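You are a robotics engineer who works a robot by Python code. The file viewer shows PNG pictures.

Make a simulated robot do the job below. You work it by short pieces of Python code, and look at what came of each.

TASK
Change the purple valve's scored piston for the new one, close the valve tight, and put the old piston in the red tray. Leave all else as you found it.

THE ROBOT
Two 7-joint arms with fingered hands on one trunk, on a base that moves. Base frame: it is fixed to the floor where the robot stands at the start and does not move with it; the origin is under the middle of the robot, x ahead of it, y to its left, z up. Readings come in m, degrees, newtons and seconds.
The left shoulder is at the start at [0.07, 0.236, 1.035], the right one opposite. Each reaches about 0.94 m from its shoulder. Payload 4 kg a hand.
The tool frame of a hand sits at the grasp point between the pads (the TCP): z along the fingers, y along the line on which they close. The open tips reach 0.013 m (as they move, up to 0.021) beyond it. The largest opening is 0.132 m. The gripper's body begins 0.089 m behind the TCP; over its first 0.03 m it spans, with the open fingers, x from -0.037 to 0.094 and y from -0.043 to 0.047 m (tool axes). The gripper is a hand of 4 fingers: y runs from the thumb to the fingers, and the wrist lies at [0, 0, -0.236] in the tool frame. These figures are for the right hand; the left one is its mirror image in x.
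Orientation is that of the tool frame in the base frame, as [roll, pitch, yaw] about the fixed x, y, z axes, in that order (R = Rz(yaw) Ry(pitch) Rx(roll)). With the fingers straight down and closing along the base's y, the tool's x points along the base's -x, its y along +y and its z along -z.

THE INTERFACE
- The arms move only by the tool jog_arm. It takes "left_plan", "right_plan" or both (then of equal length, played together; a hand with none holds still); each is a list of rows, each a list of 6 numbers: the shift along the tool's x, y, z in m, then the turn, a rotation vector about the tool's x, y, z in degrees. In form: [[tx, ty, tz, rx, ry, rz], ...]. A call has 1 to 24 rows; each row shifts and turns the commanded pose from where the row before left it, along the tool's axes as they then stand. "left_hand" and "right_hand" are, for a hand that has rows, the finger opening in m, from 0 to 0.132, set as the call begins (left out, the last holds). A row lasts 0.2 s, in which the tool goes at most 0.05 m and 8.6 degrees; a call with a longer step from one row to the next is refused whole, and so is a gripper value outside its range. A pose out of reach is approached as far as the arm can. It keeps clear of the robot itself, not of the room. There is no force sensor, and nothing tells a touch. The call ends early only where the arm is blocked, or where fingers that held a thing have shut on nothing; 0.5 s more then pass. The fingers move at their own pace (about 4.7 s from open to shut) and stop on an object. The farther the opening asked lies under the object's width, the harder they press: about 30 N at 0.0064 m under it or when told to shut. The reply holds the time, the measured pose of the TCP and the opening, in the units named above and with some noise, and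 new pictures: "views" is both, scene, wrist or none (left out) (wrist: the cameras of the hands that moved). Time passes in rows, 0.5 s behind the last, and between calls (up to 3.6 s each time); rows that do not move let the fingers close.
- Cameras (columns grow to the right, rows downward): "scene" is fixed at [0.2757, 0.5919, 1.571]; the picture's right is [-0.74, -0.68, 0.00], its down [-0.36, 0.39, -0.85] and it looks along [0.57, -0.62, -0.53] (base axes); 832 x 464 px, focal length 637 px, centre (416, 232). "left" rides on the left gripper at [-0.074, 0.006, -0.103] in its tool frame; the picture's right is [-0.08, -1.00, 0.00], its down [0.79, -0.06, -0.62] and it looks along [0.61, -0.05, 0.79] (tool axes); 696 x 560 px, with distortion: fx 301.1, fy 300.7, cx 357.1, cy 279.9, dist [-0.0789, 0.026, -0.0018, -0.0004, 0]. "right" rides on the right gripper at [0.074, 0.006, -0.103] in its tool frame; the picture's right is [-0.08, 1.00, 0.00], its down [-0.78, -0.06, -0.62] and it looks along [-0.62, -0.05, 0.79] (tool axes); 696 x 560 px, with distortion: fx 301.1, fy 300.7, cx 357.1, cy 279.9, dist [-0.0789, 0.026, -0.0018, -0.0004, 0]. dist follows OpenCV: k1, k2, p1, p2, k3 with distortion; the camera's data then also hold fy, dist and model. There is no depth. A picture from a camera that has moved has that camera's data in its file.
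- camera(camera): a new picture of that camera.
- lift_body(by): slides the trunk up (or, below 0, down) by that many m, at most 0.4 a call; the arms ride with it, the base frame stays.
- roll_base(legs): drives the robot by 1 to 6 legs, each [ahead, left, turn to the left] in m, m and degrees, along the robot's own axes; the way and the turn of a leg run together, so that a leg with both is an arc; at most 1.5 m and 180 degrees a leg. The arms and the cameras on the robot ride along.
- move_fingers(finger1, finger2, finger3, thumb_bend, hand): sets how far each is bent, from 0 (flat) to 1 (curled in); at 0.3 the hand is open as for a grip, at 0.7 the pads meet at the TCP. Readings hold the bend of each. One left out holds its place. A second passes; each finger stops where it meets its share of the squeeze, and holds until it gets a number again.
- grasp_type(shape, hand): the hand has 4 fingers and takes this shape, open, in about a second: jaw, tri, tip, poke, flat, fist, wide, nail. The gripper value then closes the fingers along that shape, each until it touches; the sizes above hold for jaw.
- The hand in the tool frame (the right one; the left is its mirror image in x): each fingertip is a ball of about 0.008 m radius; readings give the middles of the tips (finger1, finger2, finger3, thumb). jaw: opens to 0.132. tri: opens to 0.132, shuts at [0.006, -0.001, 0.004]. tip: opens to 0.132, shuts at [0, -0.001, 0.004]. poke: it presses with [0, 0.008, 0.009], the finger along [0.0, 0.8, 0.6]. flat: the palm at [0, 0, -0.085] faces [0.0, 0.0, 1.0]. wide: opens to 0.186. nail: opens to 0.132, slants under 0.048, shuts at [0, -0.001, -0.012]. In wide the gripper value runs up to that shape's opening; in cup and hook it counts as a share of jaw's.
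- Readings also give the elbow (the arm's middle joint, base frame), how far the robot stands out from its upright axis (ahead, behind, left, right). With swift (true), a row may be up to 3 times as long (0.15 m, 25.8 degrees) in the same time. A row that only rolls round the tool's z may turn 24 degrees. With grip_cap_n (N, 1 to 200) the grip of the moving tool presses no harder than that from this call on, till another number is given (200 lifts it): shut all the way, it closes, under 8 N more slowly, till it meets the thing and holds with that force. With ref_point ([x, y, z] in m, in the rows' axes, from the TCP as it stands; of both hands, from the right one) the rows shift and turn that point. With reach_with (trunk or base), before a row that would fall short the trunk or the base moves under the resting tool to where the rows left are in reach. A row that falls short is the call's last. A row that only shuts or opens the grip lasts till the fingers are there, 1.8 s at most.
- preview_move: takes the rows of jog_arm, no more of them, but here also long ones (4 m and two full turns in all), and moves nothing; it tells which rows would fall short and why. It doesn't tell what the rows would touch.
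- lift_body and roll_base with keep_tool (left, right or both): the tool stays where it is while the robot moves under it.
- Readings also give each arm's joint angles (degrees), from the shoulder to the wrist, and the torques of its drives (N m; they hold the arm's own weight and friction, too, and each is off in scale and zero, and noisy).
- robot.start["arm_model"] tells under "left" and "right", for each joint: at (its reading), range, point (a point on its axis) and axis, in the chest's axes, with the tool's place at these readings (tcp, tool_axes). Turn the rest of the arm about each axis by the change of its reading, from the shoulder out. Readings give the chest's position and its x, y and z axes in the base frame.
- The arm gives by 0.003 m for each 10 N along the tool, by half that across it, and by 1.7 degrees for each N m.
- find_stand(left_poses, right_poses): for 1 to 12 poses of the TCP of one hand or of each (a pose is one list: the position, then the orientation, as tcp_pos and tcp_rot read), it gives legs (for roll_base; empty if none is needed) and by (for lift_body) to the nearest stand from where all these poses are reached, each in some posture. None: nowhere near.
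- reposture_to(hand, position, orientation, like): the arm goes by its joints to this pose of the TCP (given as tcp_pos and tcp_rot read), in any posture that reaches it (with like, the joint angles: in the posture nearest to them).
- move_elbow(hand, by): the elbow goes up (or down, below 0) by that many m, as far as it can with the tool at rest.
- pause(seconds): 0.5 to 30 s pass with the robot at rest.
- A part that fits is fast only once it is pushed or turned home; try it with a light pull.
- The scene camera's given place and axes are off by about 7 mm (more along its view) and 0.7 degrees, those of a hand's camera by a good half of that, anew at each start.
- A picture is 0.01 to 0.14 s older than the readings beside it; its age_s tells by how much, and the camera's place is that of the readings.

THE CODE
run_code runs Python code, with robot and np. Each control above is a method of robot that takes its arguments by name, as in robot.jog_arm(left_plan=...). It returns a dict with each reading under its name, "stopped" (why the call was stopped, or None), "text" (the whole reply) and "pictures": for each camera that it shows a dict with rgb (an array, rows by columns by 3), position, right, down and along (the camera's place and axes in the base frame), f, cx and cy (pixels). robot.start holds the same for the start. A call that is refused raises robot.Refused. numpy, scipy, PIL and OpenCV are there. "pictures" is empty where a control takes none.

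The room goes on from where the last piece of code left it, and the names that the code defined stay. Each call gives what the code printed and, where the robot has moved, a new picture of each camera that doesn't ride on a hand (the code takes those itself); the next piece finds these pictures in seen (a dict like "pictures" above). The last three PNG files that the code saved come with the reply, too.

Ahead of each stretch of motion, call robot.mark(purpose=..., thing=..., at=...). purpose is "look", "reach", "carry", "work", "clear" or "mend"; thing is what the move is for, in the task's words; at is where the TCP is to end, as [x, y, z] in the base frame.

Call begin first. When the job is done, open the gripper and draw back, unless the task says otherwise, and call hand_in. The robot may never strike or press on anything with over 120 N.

Request:
begin()

```text
The code runs in /workdir/runs/start0.
t: 0.0
left_tcp_pos: [0.4051, 0.0656, 1.0551]
left_tcp_rot: [179.9, -0.1, -180.0]
left_width: 0.1316
left_shape: jaw
left_bend: [0.3, 0.3, 0.3, 0.3]
left_fingertips: [[-0.0232, 0.0734, 0.0052], [-0.0001, 0.0747, 0.0049], [0.0229, 0.0742, 0.0055], [0.0003, -0.0765, 0.0037]]
left_joint angles: [150.9, 18.7, -106.3, 103.2, -83.7, 56.6, -101.0]
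left_joint torques: [12.89, 2.39, 5.52, -7.4, 0.07, 0.12, 0.1]
left_elbow: [0.2414, 0.321, 1.3263]
right_tcp_pos: [0.4933, -0.301, 1.0092]
right_tcp_rot: [180.0, -0.1, -180.0]
right_width: 0.1319
right_shape: jaw
right_bend: [0.3, 0.3, 0.3, 0.3]
right_fingertips: [[0.0229, 0.0741, 0.0054], [-0.0001, 0.0734, 0.0047], [-0.0225, 0.0741, 0.0049], [0.0003, -0.0757, 0.0043]]
right_joint angles: [-23.6, 146.5, 39.5, 98.1, -81.6, 49.2, 43.7]
right_joint torques: [16.25, 7.08, 5.57, -5.77, -0.09, 0.17, 0.0]
right_elbow: [0.212, -0.4131, 1.2994]
trunk travel left (down, up): [-0.514, 0.426]
robot x, y, heading: [-0.0017, -0.0022, 0.1]
stands out: [0.548, 0.288, 0.384, 0.496]
chest position: [0.0035, -0.0009, 1.0334]
chest axes: [[1.0, 0.0, -0.0029], [0.0, 1.0, 0.0007], [0.0029, -0.0007, 1.0]]
at 0 s; pictures: scene
```

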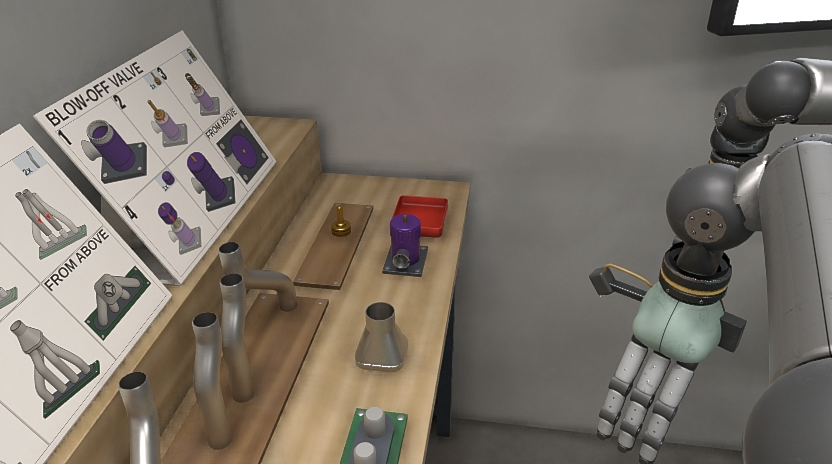

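```python
from PIL import Image
import cv2, json
s=robot.start
print(s.keys())
print({k:v for k,v in s['pictures']['scene'].items() if k!='rgb'})
print(s['arm_model'])
im=s['pictures']['scene']['rgb']
def crop(im,x0,y0,x1,y1,sc,name):
    Image.fromarray(im[y0:y1,x0:x1]).resize((int((x1-x0)*sc),int((y1-y0)*sc)),Image.BICUBIC).save(name)
crop(im,20,20,300,300,4,'a.png')
crop(im,280,170,480,310,6,'b.png')
```

```text
dict_keys(['stopped', 'text', 't', 'left_tcp_pos', 'left_tcp_rot', 'left_width', 'left_shape', 'left_bend', 'left_fingertips', 'left_joint angles', 'left_joint torques', 'left_elbow', 'right_tcp_pos', 'right_tcp_rot', 'right_width', 'right_shape', 'right_bend', 'right_fingertips', 'right_joint angles', 'right_joint torques', 'right_elbow', 'trunk travel left (down, up)', 'robot x, y, heading', 'stands out', 'chest position', 'chest axes', 'pictures', 'arm_model'])
{'position': array([0.2757, 0.5919, 1.571 ]), 'right': array([-0.737 , -0.6759,  0.    ]), 'down': array([-0.3594,  0.3919, -0.8469]), 'along': array([ 0.5724, -0.6241, -0.5318]), 'f': 637.4, 'cx': 416.0, 'cy': 232.0, 'age_s': 0.088}
{'left': {'at': [150.9, 18.75, -106.33, 103.23, -83.68, 56.62, -100.96], 'range': [[-66.0, 170.0], [-23.0, 147.0], [-147.0, 147.0], [2.0, 144.0], [-84.0, 84.0], [-115.0, 115.0], [-172.0, 172.0]], 'point': [[0.067, 0.163, 0.0004], [0.067, 0.2362, 0.0003], [0.1148, 0.2698, 0.0866], [0.2386, 0.3196, 0.2923], [0.3339, 0.0544, 0.3022], [0.3984, 0.0669, 0.2593], [0.3986, 0.0668, 0.2043]], 'axis': [[0.0, -1.0, 0.0007], [-0.8752, 0.0003, 0.4838], [-0.4582, -0.322, -0.8285], [0.7961, 0.2659, -0.5436], [-0.5365, -0.1055, -0.8373], [-0.1906, 0.9817, -0.0015], [-0.0044, 0.0007, 1.0]], 'slides': [False, False, False, False, False, False, False], 'tcp': [0.3994, 0.0667, 0.0229], 'tool_axes':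 [[-1.0, -0.0006, -0.0044], [-0.0006, 1.0, -0.0007], [0.0044, -0.0007, -1.0]]}, 'right': {'at': [-23.57, 146.45, 39.54, 98.1, -81.62, 49.24, 43.66], 'range': [[-66.0, 170.0], [-23.0, 147.0], [-147.0, 147.0], [2.0, 144.0], [-84.0, 84.0], [-115.0, 115.0], [-172.0, 172.0]], 'point': [[0.067, -0.1615, 0.0006], [0.067, -0.2348, 0.0006], [0.1015, -0.2923, 0.0804], [0.2086, -0.4099, 0.267], [0.4447, -0.2557, 0.2651], [0.486, -0.2988, 0.214], [0.4862, -0.2988, 0.159]], 'axis': [[0.0, -1.0, 0.0007], [-0.9177, 0.0003, 0.3973], [0.3311, -0.5521, 0.7652], [-0.4149, 0.6432, 0.6436], [0.4472, -0.4718, 0.7599], [0.7234, 0.6904, 0.0029], [0.0047, -0.0007, -1.0]], 'slides': [False, False, False, False, False, False, False], 'tcp': [0.4871, -0.2989, -0.0223], 'tool_axes': [[-1.0, 0.0, -0.0047], [0.0, 1.0, -0.0007], [0.0047, -0.0007, -1.0]]}}
at 0 s; pictures: a.png, b.png
```

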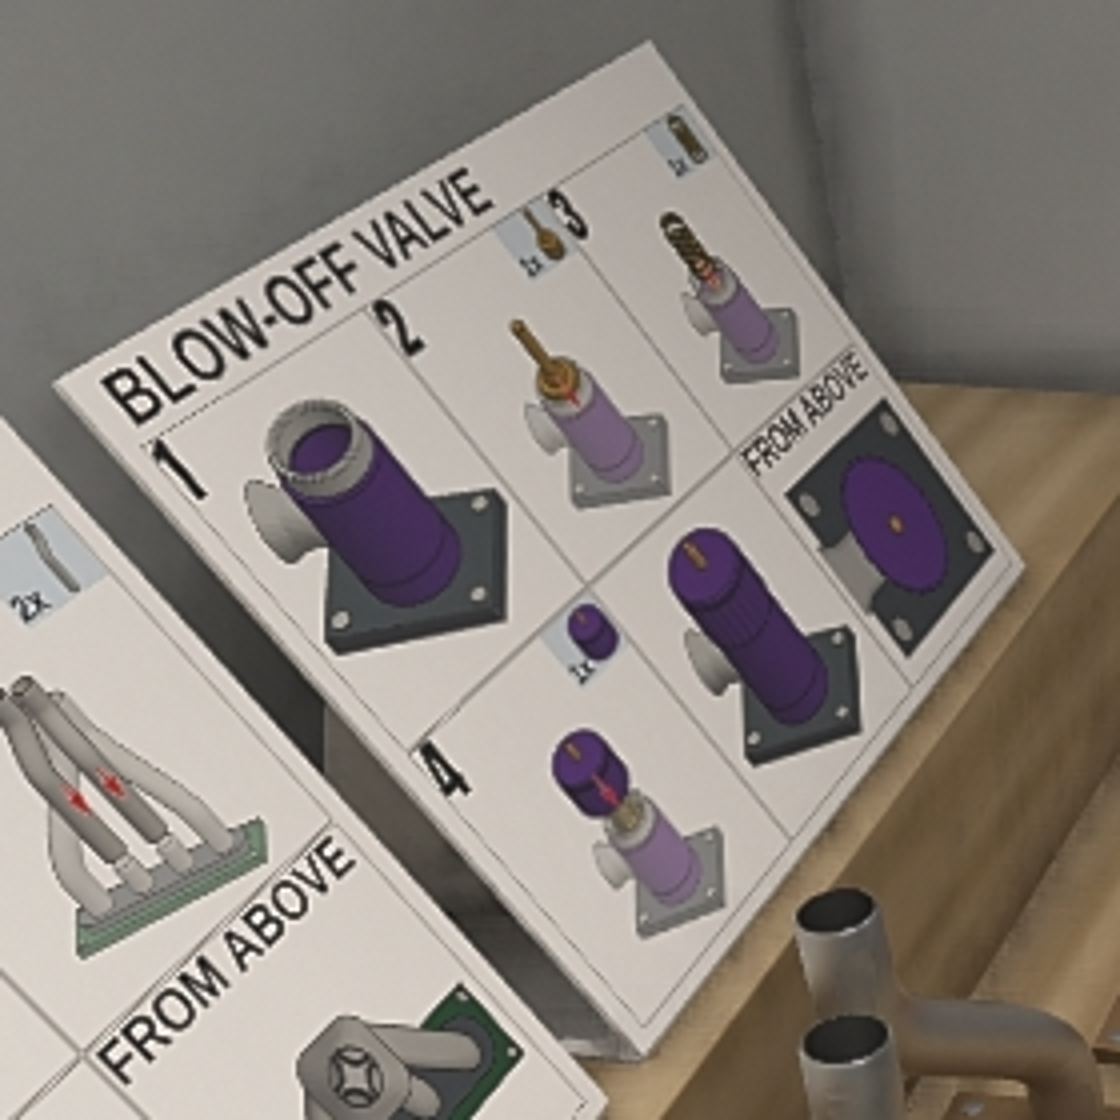

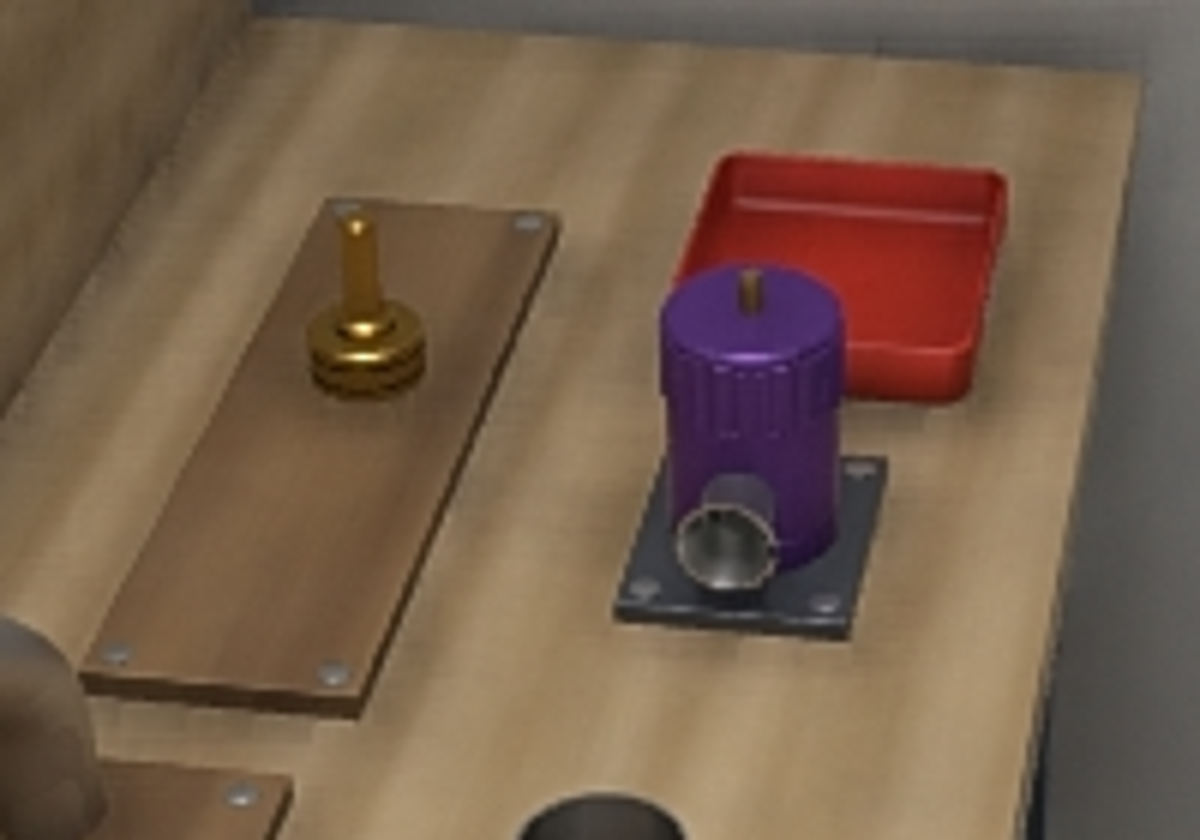

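```python
P={}
for c in ['left','right']:
    r=robot.camera(camera=c)
    P[c]=r['pictures'][c]
    print({k:v for k,v in P[c].items() if k!='rgb'})
    Image.fromarray(P[c]['rgb']).save(c+'.png')
print(r['text'])
```

```text
{'position': array([0.4797, 0.0694, 1.1571]), 'right': array([ 0.0796, -0.9969, -0.0013]), 'down': array([-0.7838, -0.0635,  0.6178]), 'along': array([-0.6159, -0.0482, -0.7863]), 'f': 301.1, 'cx': 357.1, 'cy': 279.9, 'fy': 300.7, 'dist': array([-0.0789,  0.026 , -0.0018, -0.0004,  0.    ]), 'model': 'radial', 'age_s': 0.077}
{'position': array([ 0.4199, -0.295 ,  1.112 ]), 'right': array([0.076 , 0.9971, 0.0016]), 'down': array([ 0.7865, -0.0609,  0.6146]), 'along': array([ 0.6129, -0.0454, -0.7889]), 'f': 301.1, 'cx': 357.1, 'cy': 279.9, 'fy': 300.7, 'dist': array([-0.0789,  0.026 , -0.0018, -0.0004,  0.    ]), 'model': 'radial', 'age_s': 0.073}
taken
at 0 s; pictures: left.png, right.png
```

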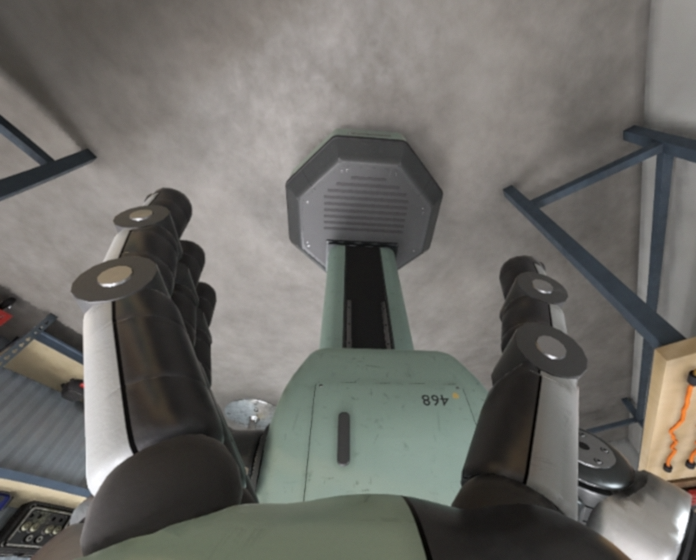

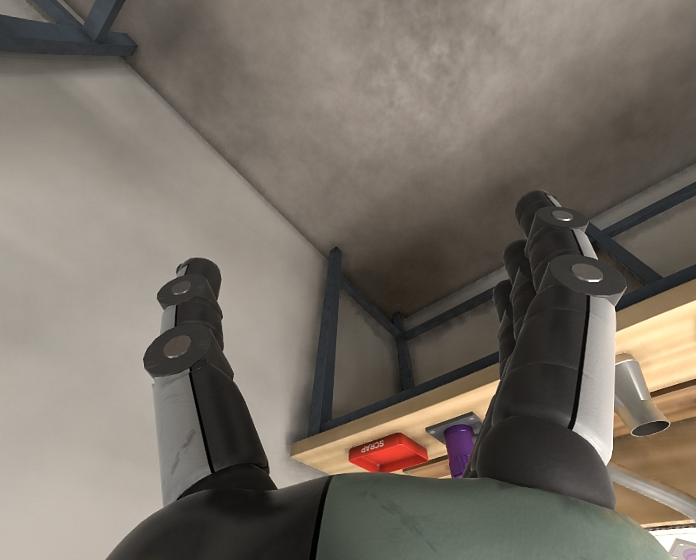

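```python
from scipy.spatial.transform import Rotation as Ro
def ray(p,u,v):
    if 'dist' in p:
        K=np.array([[p['f'],0,p['cx']],[0,p.get('fy',p['f']),p['cy']],[0,0,1.]])
        x,y=cv2.undistortPointsIter(np.array([[[u,v]]],float),K,np.array(p['dist'],float),None,None,(3,100,1e-9))[0,0]
    else:
        x,y=(u-p['cx'])/p['f'],(v-p['cy'])/p['f']
    d=x*np.array(p['right'])+y*np.array(p['down'])+np.array(p['along'])
    return np.array(p['position'],float),d/np.linalg.norm(d)
def proj(p,X):
    X=np.atleast_2d(np.array(X,float))-p['position']
    c=np.stack([X@p['right'],X@p['down'],X@p['along']],1)
    if 'dist' in p:
        K=np.array([[p['f'],0,p['cx']],[0,p.get('fy',p['f']),p['cy']],[0,0,1.]])
        return cv2.projectPoints(c,np.zeros(3),np.zeros(3),K,np.array(p['dist'],float))[0][:,0]
    return np.stack([p['cx']+p['f']*c[:,0]/c[:,2],p['cy']+p['f']*c[:,1]/c[:,2]],1)
def onz(p,u,v,z):
    o,d=ray(p,u,v); return o+d*(z-o[2])/d[2]
def tri(*obs):
    A=np.zeros((3,3));b=np.zeros(3);rs=[]
    for p,u,v in obs:
        o,d=ray(p,u,v);M=np.eye(3)-np.outer(d,d);A+=M;b+=M@o;rs.append((o,M))
    X=np.linalg.solve(A,b)
    return X,[round(float(np.linalg.norm(M@(X-o))),4) for o,M in rs]
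def avg(cam,n=6):
    ps=[robot.camera(camera=cam)['pictures'][cam] for _ in range(n)]
    p=dict(ps[-1]); p['rgb']=np.mean([q['rgb'].astype(float) for q in ps],0).round().astype(np.uint8)
    for k in ['position','right','down','along']:
        p[k]=np.mean([q[k] for q in ps],0)
    return p
from PIL import ImageDraw
def cropg(p,x0,y0,x1,y1,sc,name,step=10,pts=None):
    im=p['rgb'] if isinstance(p,dict) else p
    I=Image.fromarray(im[y0:y1,x0:x1]).resize((int((x1-x0)*sc),int((y1-y0)*sc)),Image.BICUBIC)
    d=ImageDraw.Draw(I)
    for x in range((x0//step+1)*step,x1,step):
        X=(x-x0+.5)*sc; d.line([(X,0),(X,8)],fill=(0,255,0)); d.text((X+2,8),str(x),fill=(0,255,0))
        for y in range((y0//step+1)*step,y1,step):
            Y=(y-y0+.5)*sc; d.point([(X,Y),(X+1,Y),(X,Y+1),(X-1,Y),(X,Y-1)],fill=(0,255,0))
    for y in range((y0//step+1)*step,y1,step):
        Y=(y-y0+.5)*sc; d.line([(0,Y),(8,Y)],fill=(0,255,0)); d.text((10,Y-5),str(y),fill=(0,255,0))
    if pts is not None:
        for u,v in pts:
            X=(u-x0+.5)*sc;Y=(v-y0+.5)*sc
            d.ellipse([X-1.2,Y-1.2,X+1.2,Y+1.2],fill=(0,255,255))
    I.save(name)
S0=avg('scene',8); R0=avg('right',6)
cropg(S0,280,170,480,310,6,'a.png')
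cropg(R0,280,390,500,500,6,'b.png')
crop(S0['rgb'],20,20,300,300,4,'c.png') if False else None
```

```text
at 0 s; pictures: a.png, b.png
```

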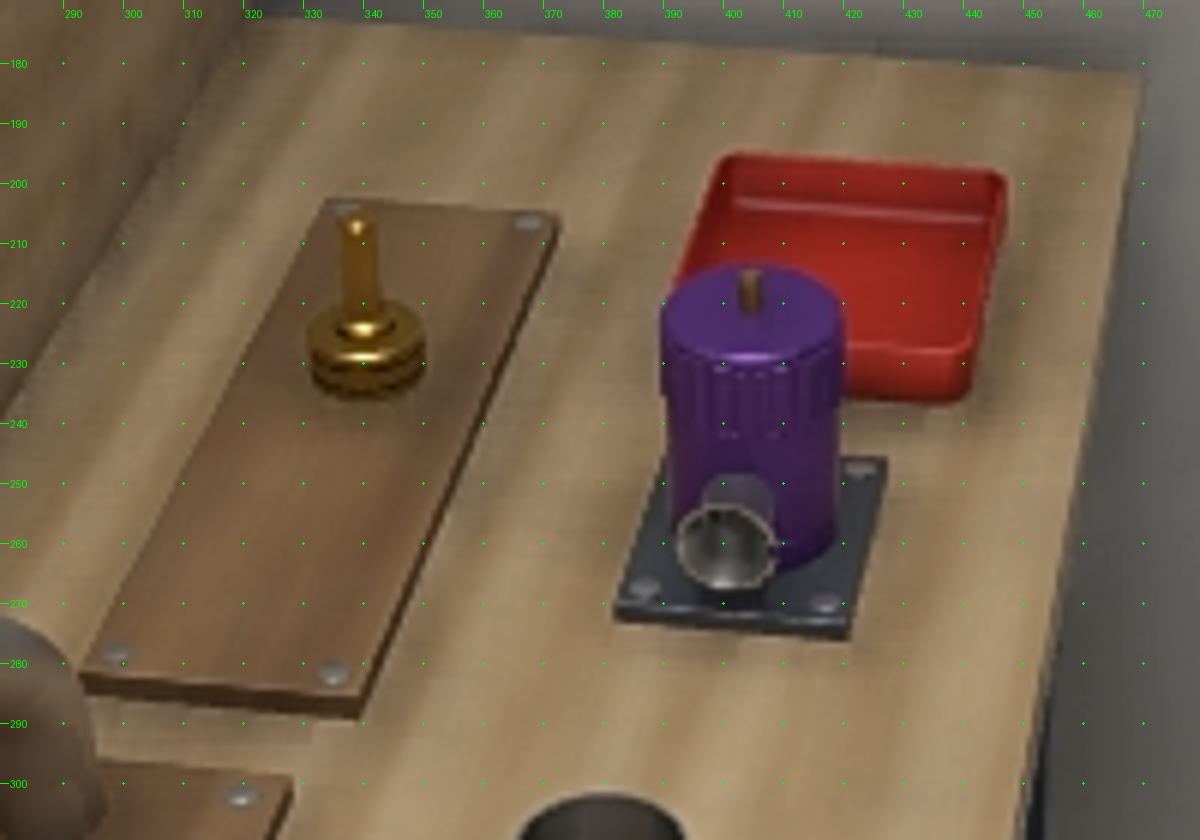

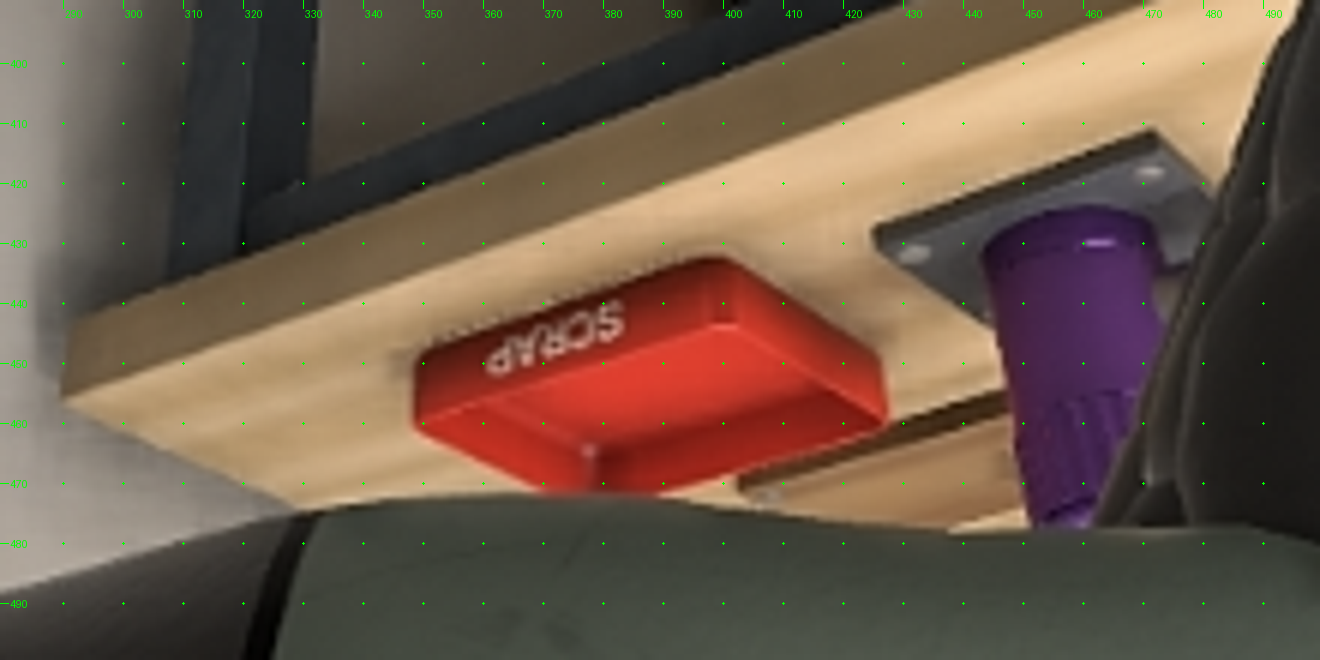

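```python
np.set_printoptions(precision=4,suppress=True)
print('corner',tri((S0,469.5,181.8),(R0,289.5,456)))
print('screw far-front',tri((S0,422.8,247.5),(R0,432,431.7)))
print('screw near-front',tri((S0,417.2,269.8),(R0,471.3,418.2)))
print('tray c',tri((S0,440,227.3),(R0,400,443.5)))
print('tray c',tri((S0,446.5,199),(R0,349,460.5)))
print('board screw',tri((S0,367.7,206.5),(R0,407.5,472)))
```

```text
corner (array([ 1.0997, -0.4958,  0.853 ]), [0.0062, 0.0062])
screw far-front (array([ 0.9835, -0.2006,  0.862 ]), [0.0044, 0.0044])
screw near-front (array([ 0.9393, -0.136 ,  0.8624]), [0.0045, 0.0045])
tray c (array([ 0.991 , -0.2613,  0.878 ]), [0.005, 0.005])
tray c (array([ 1.0584, -0.3609,  0.8788]), [0.0045, 0.0045])
board screw (array([ 1.1833, -0.2389,  0.8625]), [0.0047, 0.0047])
at 0 s; pictures: none, as the robot has not moved
```

```python
zt=0.853
for n,(u,v,z) in dict(edge1=(469.5,181.8,zt),edge2=(428,460,zt),s1=(422.8,247.5,.862),s2=(417.2,269.8,.862),s3=(387,267.5,.862),
   b1=(367.7,206.5,.862),b2=(337,204,.862),b3=(299,278.5,.862),b4=(335,281.7,.862),newp=(340.7,230.5,.862),
   t1=(440,227.3,.878),t2=(446.5,199,.878),t3=(400,195,.878),coll=(380,355,zt),step1=(322,173,zt),step2=(250,285,zt),pipe=(288,305,.862),p2=(240,392,.862)).items():
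    print(n,onz(S0,u,v,z))
for z in [.93,.94,.95,.96,.97]: print(z,onz(S0,404.7,221.3,z),onz(S0,339,206.5,z-.03))
Image.fromarray(S0['rgb']).resize((1664,928),Image.BICUBIC).save('a.png')
# rectified board
src=np.float32([[33,115],[183,30],[276,161],[180,284]]);dst=np.float32([[0,0],[1200,0],[1200,900],[0,900]])
Image.fromarray(cv2.warpPerspective(S0['rgb'],cv2.getPerspectiveTransform(src,dst),(1200,900),flags=cv2.INTER_CUBIC)).save('b.png')
```

```text
edge1 [ 1.1075 -0.5068  0.853 ]
edge2 [0.6455 0.1647 0.853 ]
s1 [ 0.9891 -0.2062  0.862 ]
s2 [ 0.9453 -0.1416  0.862 ]
s3 [ 0.9932 -0.108   0.862 ]
b1 [ 1.1908 -0.2462  0.862 ]
b2 [ 1.2498 -0.2073  0.862 ]
b3 [1.0897 0.0288 0.862 ]
b4 [ 1.0324 -0.0101  0.862 ]
newp [ 1.1593 -0.1377  0.862 ]
t1 [ 0.9974 -0.2684  0.878 ]
t2 [ 1.065  -0.3692  0.878 ]
t3 [ 1.1541 -0.3125  0.878 ]
coll [0.8382 0.0649 0.853 ]
step1 [ 1.4069 -0.296   0.853 ]
step2 [1.1514 0.0965 0.853 ]
pipe [1.0416 0.0918 0.862 ]
p2 [0.9288 0.2689 0.862 ]
0.93 [ 1.0082 -0.1743  0.93  ] [ 1.1864 -0.1602  0.9   ]
0.94 [ 0.9968 -0.1624  0.94  ] [ 1.1729 -0.149   0.91  ]
0.95 [ 0.9854 -0.1504  0.95  ] [ 1.1593 -0.1378  0.92  ]
0.96 [ 0.974  -0.1385  0.96  ] [ 1.1457 -0.1266  0.93  ]
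0.97 [ 0.9625 -0.1265  0.97  ] [ 1.1321 -0.1154  0.94  ]
at 0 s; pictures: a.png, b.png
```

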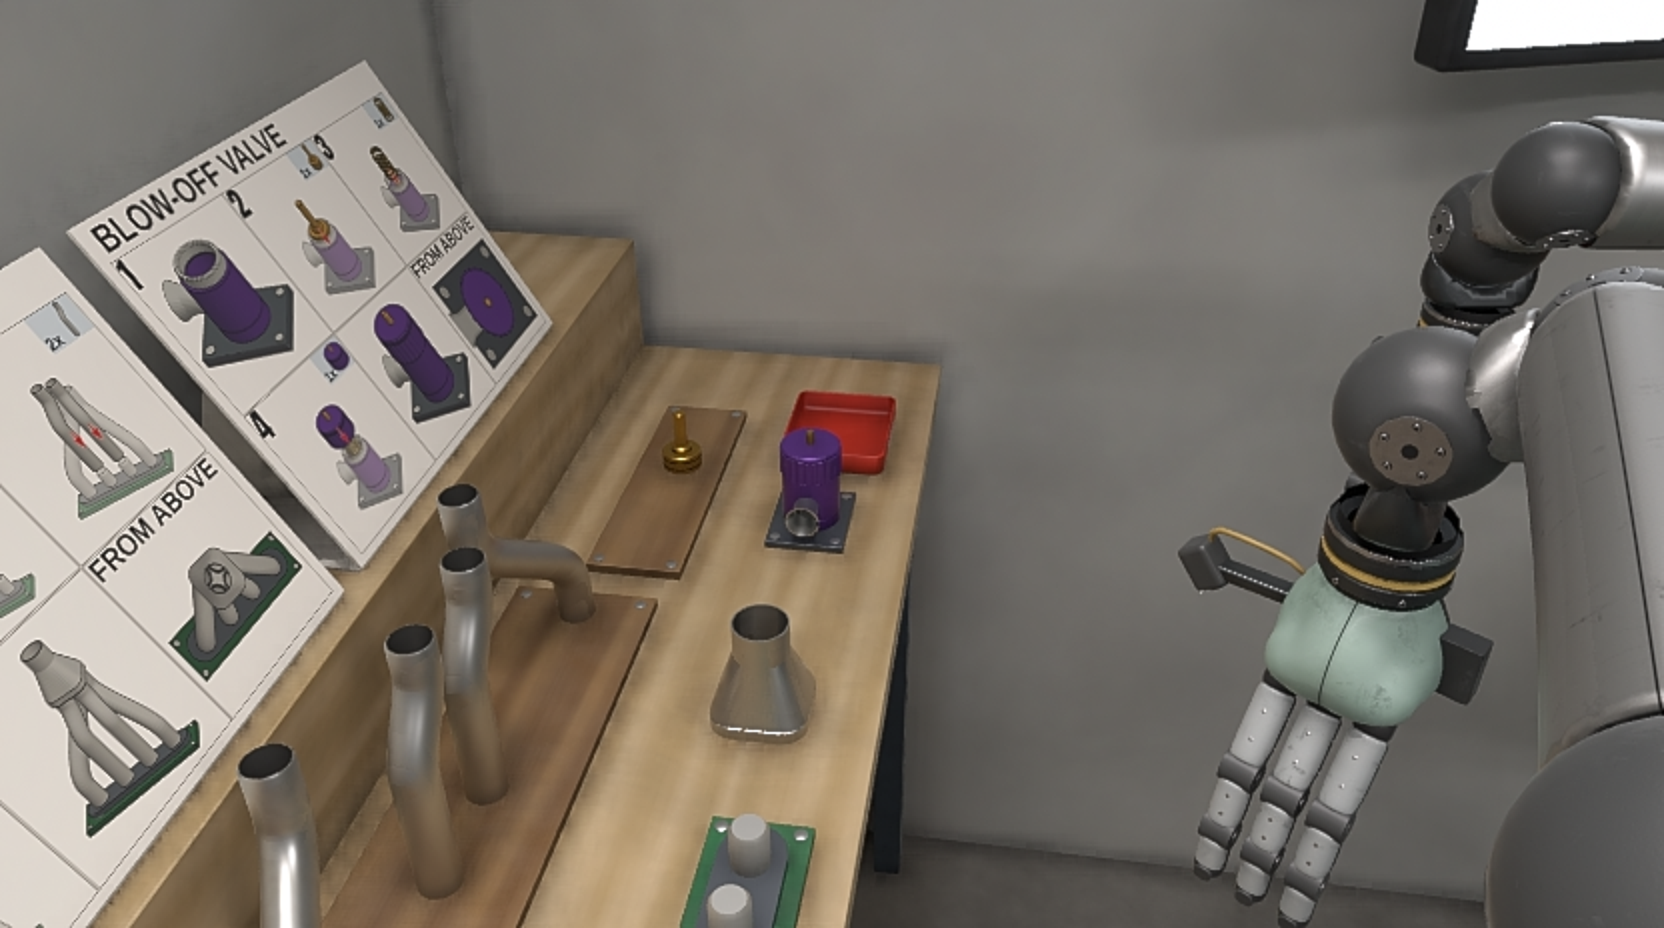

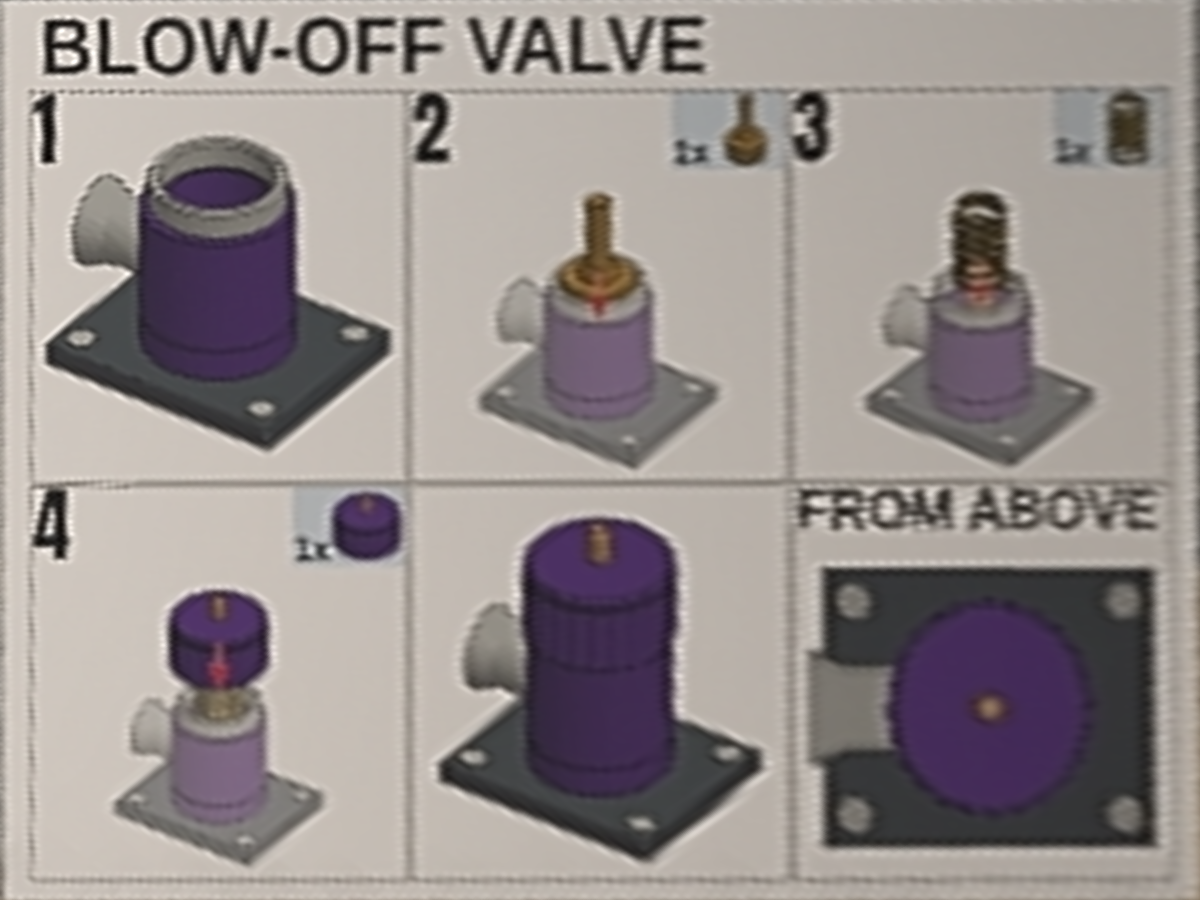

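```python
th=np.radians(34.5); eD=np.array([np.cos(th),np.sin(th),0]); eA=np.array([-np.sin(th),np.cos(th),0]); C0=np.array([1.103,-0.501,0])
def toB(X): X=np.array(X)-C0; return np.array([X@eD,X@eA,X[2]])
def frB(d,a,z): return C0+d*eD+a*eA+np.array([0,0,z])
for n,(p,u,v) in dict(w1=(R0,135,68),w2=(R0,230,160),w3=(R0,322,250),leg=(R0,335,249),legb=(R0,397,314),bw=(R0,650,180),o=(R0,135,45),
    l1=(P['left'],507,190),l2=(P['left'],628,135),l3=(P['left'],93,155)).items():
    X=onz(p,u,v,0);print(n,X,toB(X))
for u,v in [(287,185),(441,190),(335,131),(400,135)]: print(onz(P['left'],u,v,0.2))
print(toB([0,0,0]))
cropg(R0,380,120,696,520,3,'a.png',20)
```

```text
w1 [ 0.3932 -0.9879  0.    ] [-0.8607  0.0008  0.    ]
w2 [ 0.6976 -0.7774  0.    ] [-0.4907  0.0019  0.    ]
w3 [ 1.1075 -0.4987  0.    ] [ 0.005  -0.0006  0.    ]
leg [ 1.1068 -0.4416  0.    ] [0.0368 0.0467 0.    ]
legb [ 1.5222 -0.1709  0.    ] [0.5324 0.0346 0.    ]
bw [0.8816 0.8195 0.    ] [0.5654 1.2137 0.    ]
o [ 0.3388 -0.9578  0.    ] [-0.8885  0.0564  0.    ]
l1 [ 0.0816 -0.5679  0.    ] [-0.8796  0.5234  0.    ]
l2 [ 0.3307 -0.9456  0.    ] [-0.8883  0.071   0.    ]
l3 [0.0981 1.0583 0.    ] [0.055  1.8542 0.    ]
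[0.1049 0.2705 0.2   ]
[ 0.1291 -0.2356  0.2   ]
[0.2813 0.1201 0.2   ]
[ 0.286  -0.0727  0.2   ]
[-0.6252  1.0376  0.    ]
at 0 s; pictures: a.png
```

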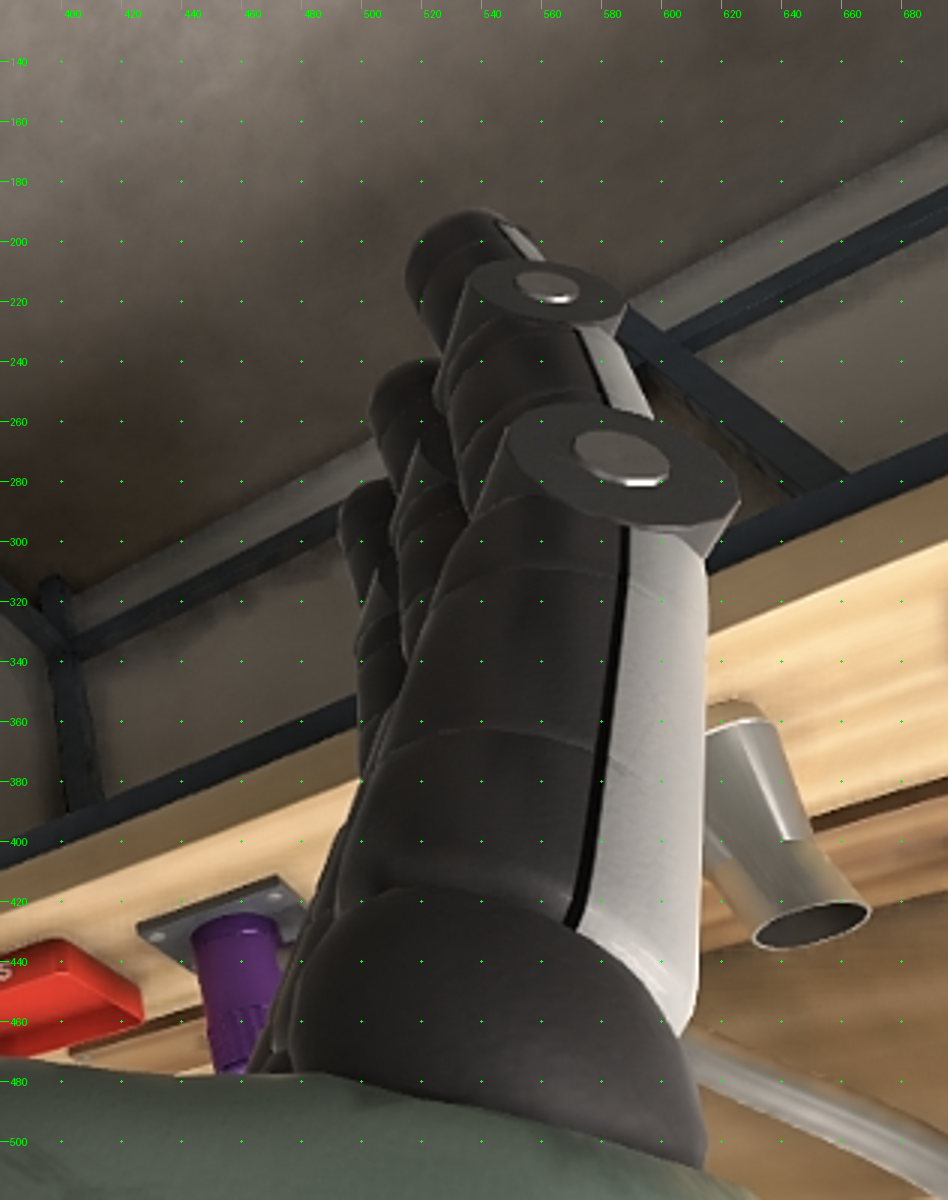

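```python
from scipy.optimize import least_squares
AM=robot.start['arm_model']
def fk(h,q):
    m=AM[h];R=np.eye(3);t=np.zeros(3);pts=[]
    for i in range(7):
        p=np.array(m['point'][i]);a=np.array(m['axis'][i]);a=a/np.linalg.norm(a)
        pts.append(R@p+t)
        Ri=Ro.from_rotvec(a*np.radians(q[i]-m['at'][i])).as_matrix()
        t=R@(p-Ri@p)+t;R=R@Ri
    return R@np.array(m['tcp'])+t,R@np.array(m['tool_axes']).T,np.array(pts)
def Rdown(yaw): return Ro.from_euler('xyz',[180,0,yaw],degrees=True).as_matrix()
def ik(h,p,R,q0):
    lo,hi=np.array(AM[h]['range']).T
    def f(q):
        P_,R_,_=fk(h,q)
        return np.r_[(P_-p)*100,Ro.from_matrix(R_@R.T).as_rotvec()*30,(q-q0)[:6]*0.002]
    r=least_squares(f,np.clip(q0,lo+.1,hi-.1),bounds=(lo,hi))
    return r.x,np.linalg.norm(r.fun[:6])
for (d,a,hd,lift) in [(-.36,.60,-10,0),(-.36,.60,-10,.1),(-.36,.60,-10,.2),(-.36,.58,0,.1)]:
    c=frB(d,a,1.0334+lift);H=34.5+hd;Rc=Ro.from_euler('z',H,degrees=True).as_matrix()
    print('stand',d,a,hd,lift,c)
    for h,n,X in [('left','valve',frB(.102,.354,.93)),('left','valve up',frB(.102,.354,1.02)),('left','park',frB(-.03,.62,1.02)),('right','valve',frB(.102,.354,.93)),('right','valveup',frB(.102,.354,1.02)),('right','pist',frB(.252,.275,.91)),('right','pistup',frB(.252,.275,1.0)),('right','tray',frB(.097,.196,.91))]:
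        q,e=ik(h,Rc.T@(X-c),Rdown(180),np.array(AM[h]['at']))
        print(h,n,q.round(0),round(e,3),'elbow',toB(Rc@fk(h,q)[2][3]+c))
```

```text
stand -0.36 0.6 -10 0 [ 0.4665 -0.2104  1.0334]
left valve [ 134.  -22. -120.   62.  -67.   58.  -95.] 0.002 elbow [-0.0505  0.6266  1.2407]
left valve up [ 151.  -23. -139.   65.  -15.   78.  -59.] 0.119 elbow [-0.1124  0.6393  1.2962]
left park [150.  27. -97. 123. -76.  56. -80.] 0.0 elbow [-0.0692  0.9229  1.3121]
right valve [-49. 147.  70. 105. -84.  34.  68.] 1.008 elbow [-0.1289  0.154   1.229 ]
right valveup [-36. 147.  66. 102. -84.  43.  63.] 3.408 elbow [-0.175   0.1614  1.2745]
right pist [-61. 147.  71.  78. -84.  23.  44.] 5.883 elbow [-0.0935  0.1479  1.1742]
right pistup [-50. 147.  66.  78. -84.  30.  43.] 8.187 elbow [-0.1232  0.1524  1.221 ]
right tray [-34. 142.  37. 100. -72.  38.  48.] 0.0 elbow [-0.1911  0.1312  1.2576]
stand -0.36 0.6 -10 0.1 [ 0.4665 -0.2104  1.1334]
left valve [ 123.  -20. -118.   69.  -63.   43.  -89.] 0.001 elbow [-0.0089  0.6309  1.2947]
left valve up [ 133.  -22. -119.   63.  -67.   56.  -94.] 0.002 elbow [-0.0452  0.6278  1.3366]
left park [ 140.   28. -100.  134.  -67.   41.  -69.] 0.001 elbow [-0.0235  0.917   1.3782]
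right valve [-60. 147.  68. 108. -78.  23.  73.] 0.003 elbow [-0.0966  0.148   1.2797]
right valveup [-50. 147.  71. 105. -84.  32.  68.] 0.807 elbow [-0.124   0.1532  1.3229]
right pist [-66. 147.  64.  81. -74.  20.  48.] 4.99 elbow [-0.0824  0.1447  1.2473]
right pistup [-63. 147.  72.  78. -84.  22.  44.] 5.676 elbow [-0.0905  0.1475  1.2683]
right tray [-44. 139.  36. 105. -63.  27.  54.] 0.0 elbow [-0.1674  0.1111  1.3161]
stand -0.36 0.6 -10 0.2 [ 0.4665 -0.2104  1.2334]
left valve [ 112.  -21. -122.   69.  -59.   33.  -86.] 0.001 elbow [0.0137 0.6215 1.3372]
left valve up [ 122.  -20. -118.   69.  -63.   42.  -88.] 0.001 elbow [-0.0059  0.6304  1.3895]
left park [ 129.   24. -107.  139.  -62.   23.  -65.] 0.001 elbow [0.0237 0.8865 1.4357]
right valve [-66. 147.  59. 110. -66.  13.  75.] 0.84 elbow [-0.0822  0.1435  1.3447]
right valveup [-61. 147.  68. 108. -77.  22.  73.] 0.003 elbow [-0.0946  0.1475  1.3755]
right pist [-66. 147.  49.  88. -55.  19.  55.] 6.506 elbow [-0.0825  0.1407  1.3398]
right pistup [-66. 147.  63.  82. -72.  21.  49.] 5.042 elbow [-0.0823  0.1443  1.3465]
right tray [-56. 139.  34. 104. -54.  18.  56.] 0.001 elbow [-0.1351  0.1046  1.3683]
stand -0.36 0.58 0 0.1 [ 0.4778 -0.2269  1.1334]
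left valve [ 114.  -23. -101.   63.  -79.   28.  -93.] 1.947 elbow [-0.009   0.6522  1.2525]
left valve up [ 136.  -23. -115.   68.  -58.   54.  -81.] 2.34 elbow [-0.0687  0.6544  1.3463]
left park [139.  21. -99. 129. -66.  41. -67.] 0.0 elbow [-0.0683  0.9137  1.382 ]
right valve [-40. 143.  44. 119. -61.  27.  74.] 0.0 elbow [-0.0884  0.1544  1.3424]
right valveup [-31. 144.  46. 115. -68.  40.  69.] 0.0 elbow [-0.123   0.162   1.3773]
right pist [-60. 147.  51.  78. -74.  28.  41.] 0.002 elbow [-0.0187  0.1766  1.2682]
right pistup [-54. 147.  55.  75. -84.  32.  35.] 1.0 elbow [-0.0366  0.1778  1.301 ]
right tray [-33. 126.  28. 114. -68.  23.  47.] 0.001 elbow [-0.1534  0.0728  1.3013]
at 0 s; pictures: none, as the robot has not moved
```

```python
def rotm(a,t):
    K=np.array([[0,-a[2],a[1]],[a[2],0,-a[0]],[-a[1],a[0],0]]);return np.eye(3)+np.sin(t)*K+(1-np.cos(t))*K@K
AMn={h:(np.array(m['point']),np.array(m['axis'])/np.linalg.norm(m['axis'],axis=1)[:,None],np.array(m['at']),np.array(m['tcp']),np.array(m['tool_axes']).T) for h,m in AM.items()}
def fk(h,q):
    Pp,A,at,tcp,TA=AMn[h];R=np.eye(3);t=np.zeros(3);pts=[]
    for i in range(7):
        p=Pp[i];pts.append(R@p+t);Ri=rotm(A[i],np.radians(q[i]-at[i]));t=R@(p-Ri@p)+t;R=R@Ri
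    return R@tcp+t,R@TA,np.array(pts)
def ikm(h,X,c,Rc,q0,M=15):
    lo,hi=np.array(AM[h]['range']).T;p=Rc.T@(X-c)
    def f(q):
        P_,R_,pts=fk(h,np.r_[q,0])
        mg=np.minimum(q-lo[:6],hi[:6]-q)
        ea=toB(Rc@pts[3]+c)[1]
        return np.r_[(P_-p)*1000,(R_[:,2]-[0,0,-1])*300,np.maximum(0,M-mg)*0.05,max(0,0.14-ea)*30,(q-q0[:6])*0.0005]
    r=least_squares(f,q0[:6],max_nfev=60)
    q=r.x;mg=np.minimum(q-lo[:6],hi[:6]-q).min()
    e=np.linalg.norm(r.fun[:6])
    return q,(mg if e<1 else -e),toB(Rc@fk(h,np.r_[q,0])[2][3]+c)
import itertools,time
T=[('left','valve',frB(.102,.354,.93)),('left','valve up',frB(.102,.354,1.0)),('right','valve',frB(.102,.354,.93)),('right','valveup',frB(.102,.354,1.01)),('right','pist',frB(.252,.275,.91)),('right','pistup',frB(.23,.285,1.0)),('right','tray',frB(.097,.21,.91))]
res=[];t0=time.time()
for d,a,hd,lift in itertools.product([-.32,-.37],[.55,.58,.62],[-10,-5,0],[.08,.16]):
    c=frB(d,a,1.0334+lift);Rc=Ro.from_euler('z',34.5+hd,degrees=True).as_matrix()
    o=[ikm(h,X,c,Rc,np.array(AM[h]['at'])) for h,n,X in T]
    res.append((min(x[1] for x in o),(d,a,hd,lift),[round(x[1]) for x in o],round(min(x[2][1] for x in o),3)))
for r in sorted(res,reverse=True)[:14]:print(r)
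print(time.time()-t0)
```

```text
(np.float64(-0.5892540440381993), (-0.32, 0.55, 0, 0.16), [1, 2, 2, 2, 1, 2, -1], np.float64(0.131))
(np.float64(-1.404240227188069), (-0.32, 0.55, 0, 0.08), [2, 2, 2, 3, 2, -1, 0], np.float64(0.131))
(np.float64(-3.211274384049318), (-0.32, 0.58, -5, 0.16), [2, 3, 3, 4, -3, -1, 2], np.float64(0.132))
(np.float64(-4.278274276492173), (-0.32, 0.58, 0, 0.08), [-4, -4, 8, 7, 4, 0, 5], np.float64(0.134))
(np.float64(-4.448900593798257), (-0.32, 0.58, 0, 0.16), [-4, -4, 8, 8, 4, 6, 5], np.float64(0.134))
(np.float64(-5.002517509026035), (-0.37, 0.55, 0, 0.16), [-1, -1, 2, 3, -5, -3, 0], np.float64(0.131))
(np.float64(-5.570563567471794), (-0.32, 0.55, -5, 0.16), [8, 8, -2, -1, -6, -4, -4], np.float64(0.129))
(np.float64(-5.721484878848315), (-0.32, 0.58, -5, 0.08), [3, 2, 4, 3, -3, -6, 3], np.float64(0.132))
(np.float64(-6.178042635248744), (-0.32, 0.62, -5, 0.16), [-6, -6, 10, 10, -1, 2, 10], np.float64(0.136))
(np.float64(-6.228650637476569), (-0.32, 0.62, -5, 0.08), [-6, -6, 10, 6, -1, -4, 10], np.float64(0.137))
(np.float64(-7.717916744945086), (-0.32, 0.55, -5, 0.08), [8, 8, -1, -1, -6, -8, -3], np.float64(0.13))
(np.float64(-7.969932665110662), (-0.32, 0.62, -10, 0.16), [1, 1, 4, 4, -8, -6, 6], np.float64(0.134))
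(np.float64(-8.142224706730442), (-0.37, 0.58, 0, 0.08), [-8, -8, 7, 3, -4, -6, 6], np.float64(0.134))
(np.float64(-8.142329319424874), (-0.37, 0.58, 0, 0.16), [-8, -8, 7, 7, -3, -1, 5], np.float64(0.134))
3.0778615474700928
at 0 s; pictures: none, as the robot has not moved
```

```python
T=[('right','valve',frB(.102,.354,.93)),('right','valveup',frB(.102,.354,1.02)),('right','pist',frB(.252,.275,.91)),('right','pistup',frB(.24,.28,1.0)),('right','tray',frB(.097,.2,.91)),('right','cap',frB(.07,.48,.87)),('right','spring',frB(.24,.38,.90))]
res=[]
for d,a,hd,lift in itertools.product([-.44,-.48],[.60,.64,.68],[10,20,28],[0,.1,.18]):
    c=frB(d,a,1.0334+lift);Rc=Ro.from_euler('z',34.5+hd,degrees=True).as_matrix()
    o=[ikm(h,X,c,Rc,np.array(AM[h]['at']),20) for h,n,X in T]
    res.append((round(min(x[1] for x in o),1),(d,a,hd,lift),[round(x[1]) for x in o],round(min(x[2][1] for x in o),3),proj(S0,c+Rc@np.array([.50,.067,.125]))[0].round()))
for r in sorted(res,key=lambda r:-r[0]):print(r)
```

```text
(np.float64(20.0), (-0.48, 0.68, 28, 0.18), [26, 20, 20, 20, 26, 20, 20], np.float64(0.236), array([503., 217.]))
(np.float64(17.6), (-0.48, 0.64, 28, 0.18), [20, 20, 20, 20, 25, 24, 18], np.float64(0.201), array([505., 191.]))
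(np.float64(17.0), (-0.44, 0.6, 28, 0.18), [20, 20, 20, 20, 21, 17, 20], np.float64(0.166), array([457., 164.]))
(np.float64(16.7), (-0.44, 0.68, 28, 0.18), [22, 19, 20, 20, 21, 17, 20], np.float64(0.238), array([448., 213.]))
(np.float64(16.6), (-0.44, 0.64, 28, 0.18), [23, 20, 20, 20, 21, 17, 22], np.float64(0.204), array([453., 187.]))
(np.float64(14.9), (-0.48, 0.6, 28, 0.18), [20, 20, 19, 19, 28, 20, 15], np.float64(0.146), array([506., 167.]))
(np.float64(14.4), (-0.44, 0.68, 20, 0.18), [20, 20, 16, 18, 29, 20, 14], np.float64(0.199), array([409., 173.]))
(np.float64(13.0), (-0.44, 0.6, 28, 0.1), [20, 13, 20, 14, 20, 14, 20], np.float64(0.148), array([454., 245.]))
(np.float64(12.5), (-0.48, 0.68, 28, 0.1), [20, 13, 20, 13, 22, 20, 20], np.float64(0.235), array([496., 305.]))
(np.float64(12.4), (-0.44, 0.64, 28, 0.1), [20, 12, 20, 14, 20, 13, 20], np.float64(0.184), array([450., 271.]))
(np.float64(12.2), (-0.44, 0.64, 20, 0.18), [20, 20, 16, 17, 29, 17, 12], np.float64(0.161), array([416., 152.]))
(np.float64(12.2), (-0.48, 0.64, 28, 0.1), [20, 13, 20, 12, 22, 20, 19], np.float64(0.194), array([498., 275.]))
(np.float64(11.7), (-0.44, 0.68, 28, 0.1), [20, 12, 20, 15, 20, 13, 20], np.float64(0.222), array([445., 301.]))
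(np.float64(11.2), (-0.48, 0.6, 28, 0.1), [20, 13, 19, 11, 22, 20, 17], np.float64(0.163), array([499., 249.]))
(np.float64(10.0), (-0.44, 0.68, 20, 0.1), [20, 13, 18, 10, 20, 19, 16], np.float64(0.202), array([410., 255.]))
(np.float64(9.9), (-0.44, 0.6, 20, 0.18), [20, 19, 14, 16, 25, 12, 10], np.float64(0.14), array([422., 133.]))
(np.float64(9.2), (-0.44, 0.64, 20, 0.1), [20, 13, 17, 9, 20, 19, 14], np.float64(0.166), array([416., 231.]))
(np.float64(8.3), (-0.44, 0.6, 20, 0.1), [20, 12, 15, 8, 22, 17, 12], np.float64(0.14), array([422., 209.]))
(np.float64(8.0), (-0.48, 0.68, 20, 0.18), [20, 19, 8, 13, 20, 19, 8], np.float64(0.193), array([459., 176.]))
(np.float64(6.6), (-0.48, 0.64, 20, 0.18), [20, 19, 8, 12, 20, 14, 7], np.float64(0.158), array([463., 154.]))
(np.float64(5.2), (-0.48, 0.68, 20, 0.1), [20, 12, 11, 5, 20, 20, 11], np.float64(0.216), array([455., 258.]))
(np.float64(5.0), (-0.48, 0.6, 20, 0.18), [20, 18, 8, 11, 28, 10, 5], np.float64(0.14), array([466., 136.]))
(np.float64(4.4), (-0.48, 0.64, 20, 0.1), [19, 12, 11, 4, 20, 19, 9], np.float64(0.18), array([459., 234.]))
(np.float64(3.3), (-0.48, 0.6, 20, 0.1), [18, 11, 9, 3, 20, 14, 6], np.float64(0.146), array([463., 212.]))
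(np.float64(2.0), (-0.44, 0.68, 10, 0.18), [22, 16, 4, 5, 20, 10, 2], np.float64(0.172), array([386., 131.]))
(np.float64(1.2), (-0.44, 0.64, 28, 0), [11, 1, 13, 2, 11, 15, 12], np.float64(0.214), array([447., 360.]))
(np.float64(1.0), (-0.44, 0.6, 28, 0), [12, 2, 12, 1, 11, 16, 11], np.float64(0.175), array([451., 331.]))
(np.float64(0.8), (-0.48, 0.68, 28, 0), [11, 1, 11, 1, 14, 18, 11], np.float64(0.266), array([488., 396.]))
(np.float64(0.5), (-0.44, 0.68, 28, 0), [11, 0, 13, 3, 11, 15, 13], np.float64(0.253), array([442., 391.]))
(np.float64(-0.4), (-0.48, 0.64, 28, 0), [12, 1, 10, 0, 13, 17, 9], np.float64(0.227), array([490., 364.]))
(np.float64(-0.6), (-0.44, 0.64, 10, 0.18), [19, 15, 3, 4, 21, 5, -1], np.float64(0.14), array([393., 114.]))
(np.float64(-1.7), (-0.44, 0.68, 10, 0.1), [17, 10, 4, -2, 20, 14, 2], np.float64(0.195), array([388., 206.]))
(np.float64(-1.7), (-0.48, 0.6, 28, 0), [12, 1, 9, -2, 13, 16, 8], np.float64(0.189), array([492., 335.]))
(np.float64(-2.4), (-0.44, 0.64, 10, 0.1), [16, 9, 3, -2, 20, 9, 0], np.float64(0.16), array([395., 187.]))
(np.float64(-3.0), (-0.44, 0.68, 20, 0), [12, 1, 8, -3, 14, 17, 8], np.float64(0.24), array([410., 341.]))
(np.float64(-3.6), (-0.44, 0.6, 10, 0.18), [15, 13, 1, 2, 19, 0, -4], np.float64(0.139), array([400., 100.]))
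(np.float64(-3.7), (-0.44, 0.6, 10, 0.1), [13, 7, 1, -4, 18, 4, -4], np.float64(0.138), array([401., 170.]))
(np.float64(-3.9), (-0.44, 0.64, 20, 0), [12, 1, 7, -4, 14, 15, 6], np.float64(0.202), array([416., 315.]))
(np.float64(-4.9), (-0.44, 0.6, 20, 0), [12, 1, 6, -5, 14, 13, 4], np.float64(0.165), array([421., 291.]))
(np.float64(-5.5), (-0.48, 0.68, 10, 0.18), [18, 14, -4, -4, 22, 7, -6], np.float64(0.211), array([429., 133.]))
(np.float64(-6.0), (-0.48, 0.68, 20, 0), [11, 0, 2, -6, 14, 15, 3], np.float64(0.255), array([452., 345.]))
(np.float64(-7.8), (-0.48, 0.64, 10, 0.18), [15, 12, -6, -5, 21, 3, -8], np.float64(0.16), array([434., 117.]))
(np.float64(-7.9), (-0.48, 0.64, 20, 0), [11, 0, 1, -8, 14, 13, 1], np.float64(0.217), array([456., 318.]))
(np.float64(-9.4), (-0.48, 0.68, 10, 0.1), [14, 7, -6, -9, 20, 10, -6], np.float64(0.213), array([428., 209.]))
(np.float64(-9.5), (-0.48, 0.6, 20, 0), [10, -1, 0, -10, 14, 10, -1], np.float64(0.18), array([459., 294.]))
(np.float64(-10.7), (-0.48, 0.64, 10, 0.1), [13, 6, -7, -11, 19, 6, -8], np.float64(0.178), array([433., 190.]))
(np.float64(-10.8), (-0.48, 0.6, 10, 0.18), [11, 10, -7, -6, 21, -2, -11], np.float64(0.14), array([439., 102.]))
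(np.float64(-12.1), (-0.48, 0.6, 10, 0.1), [10, 4, -9, -12, 19, 1, -11], np.float64(0.144), array([437., 172.]))
(np.float64(-12.9), (-0.48, 0.68, 10, 0), [6, -5, -11, -6, 11, 7, -13], np.float64(0.249), array([427., 291.]))
(np.float64(-13.5), (-0.44, 0.68, 10, 0), [9, -2, -5, -14, 13, 10, -5], np.float64(0.231), array([390., 287.]))
(np.float64(-15.0), (-0.44, 0.64, 10, 0), [8, -2, -6, -15, 13, 7, -7], np.float64(0.193), array([396., 266.]))
(np.float64(-15.8), (-0.48, 0.64, 10, 0), [5, -6, -13, -16, 10, 4, -15], np.float64(0.211), array([432., 269.]))
(np.float64(-16.5), (-0.44, 0.6, 10, 0), [6, -4, -7, -16, 12, 3, -9], np.float64(0.157), array([402., 247.]))
(np.float64(-19.8), (-0.48, 0.6, 10, 0), [3, -8, -15, -20, 10, 0, -18], np.float64(0.176), array([436., 249.]))
at 0 s; pictures: none, as the robot has not moved
```

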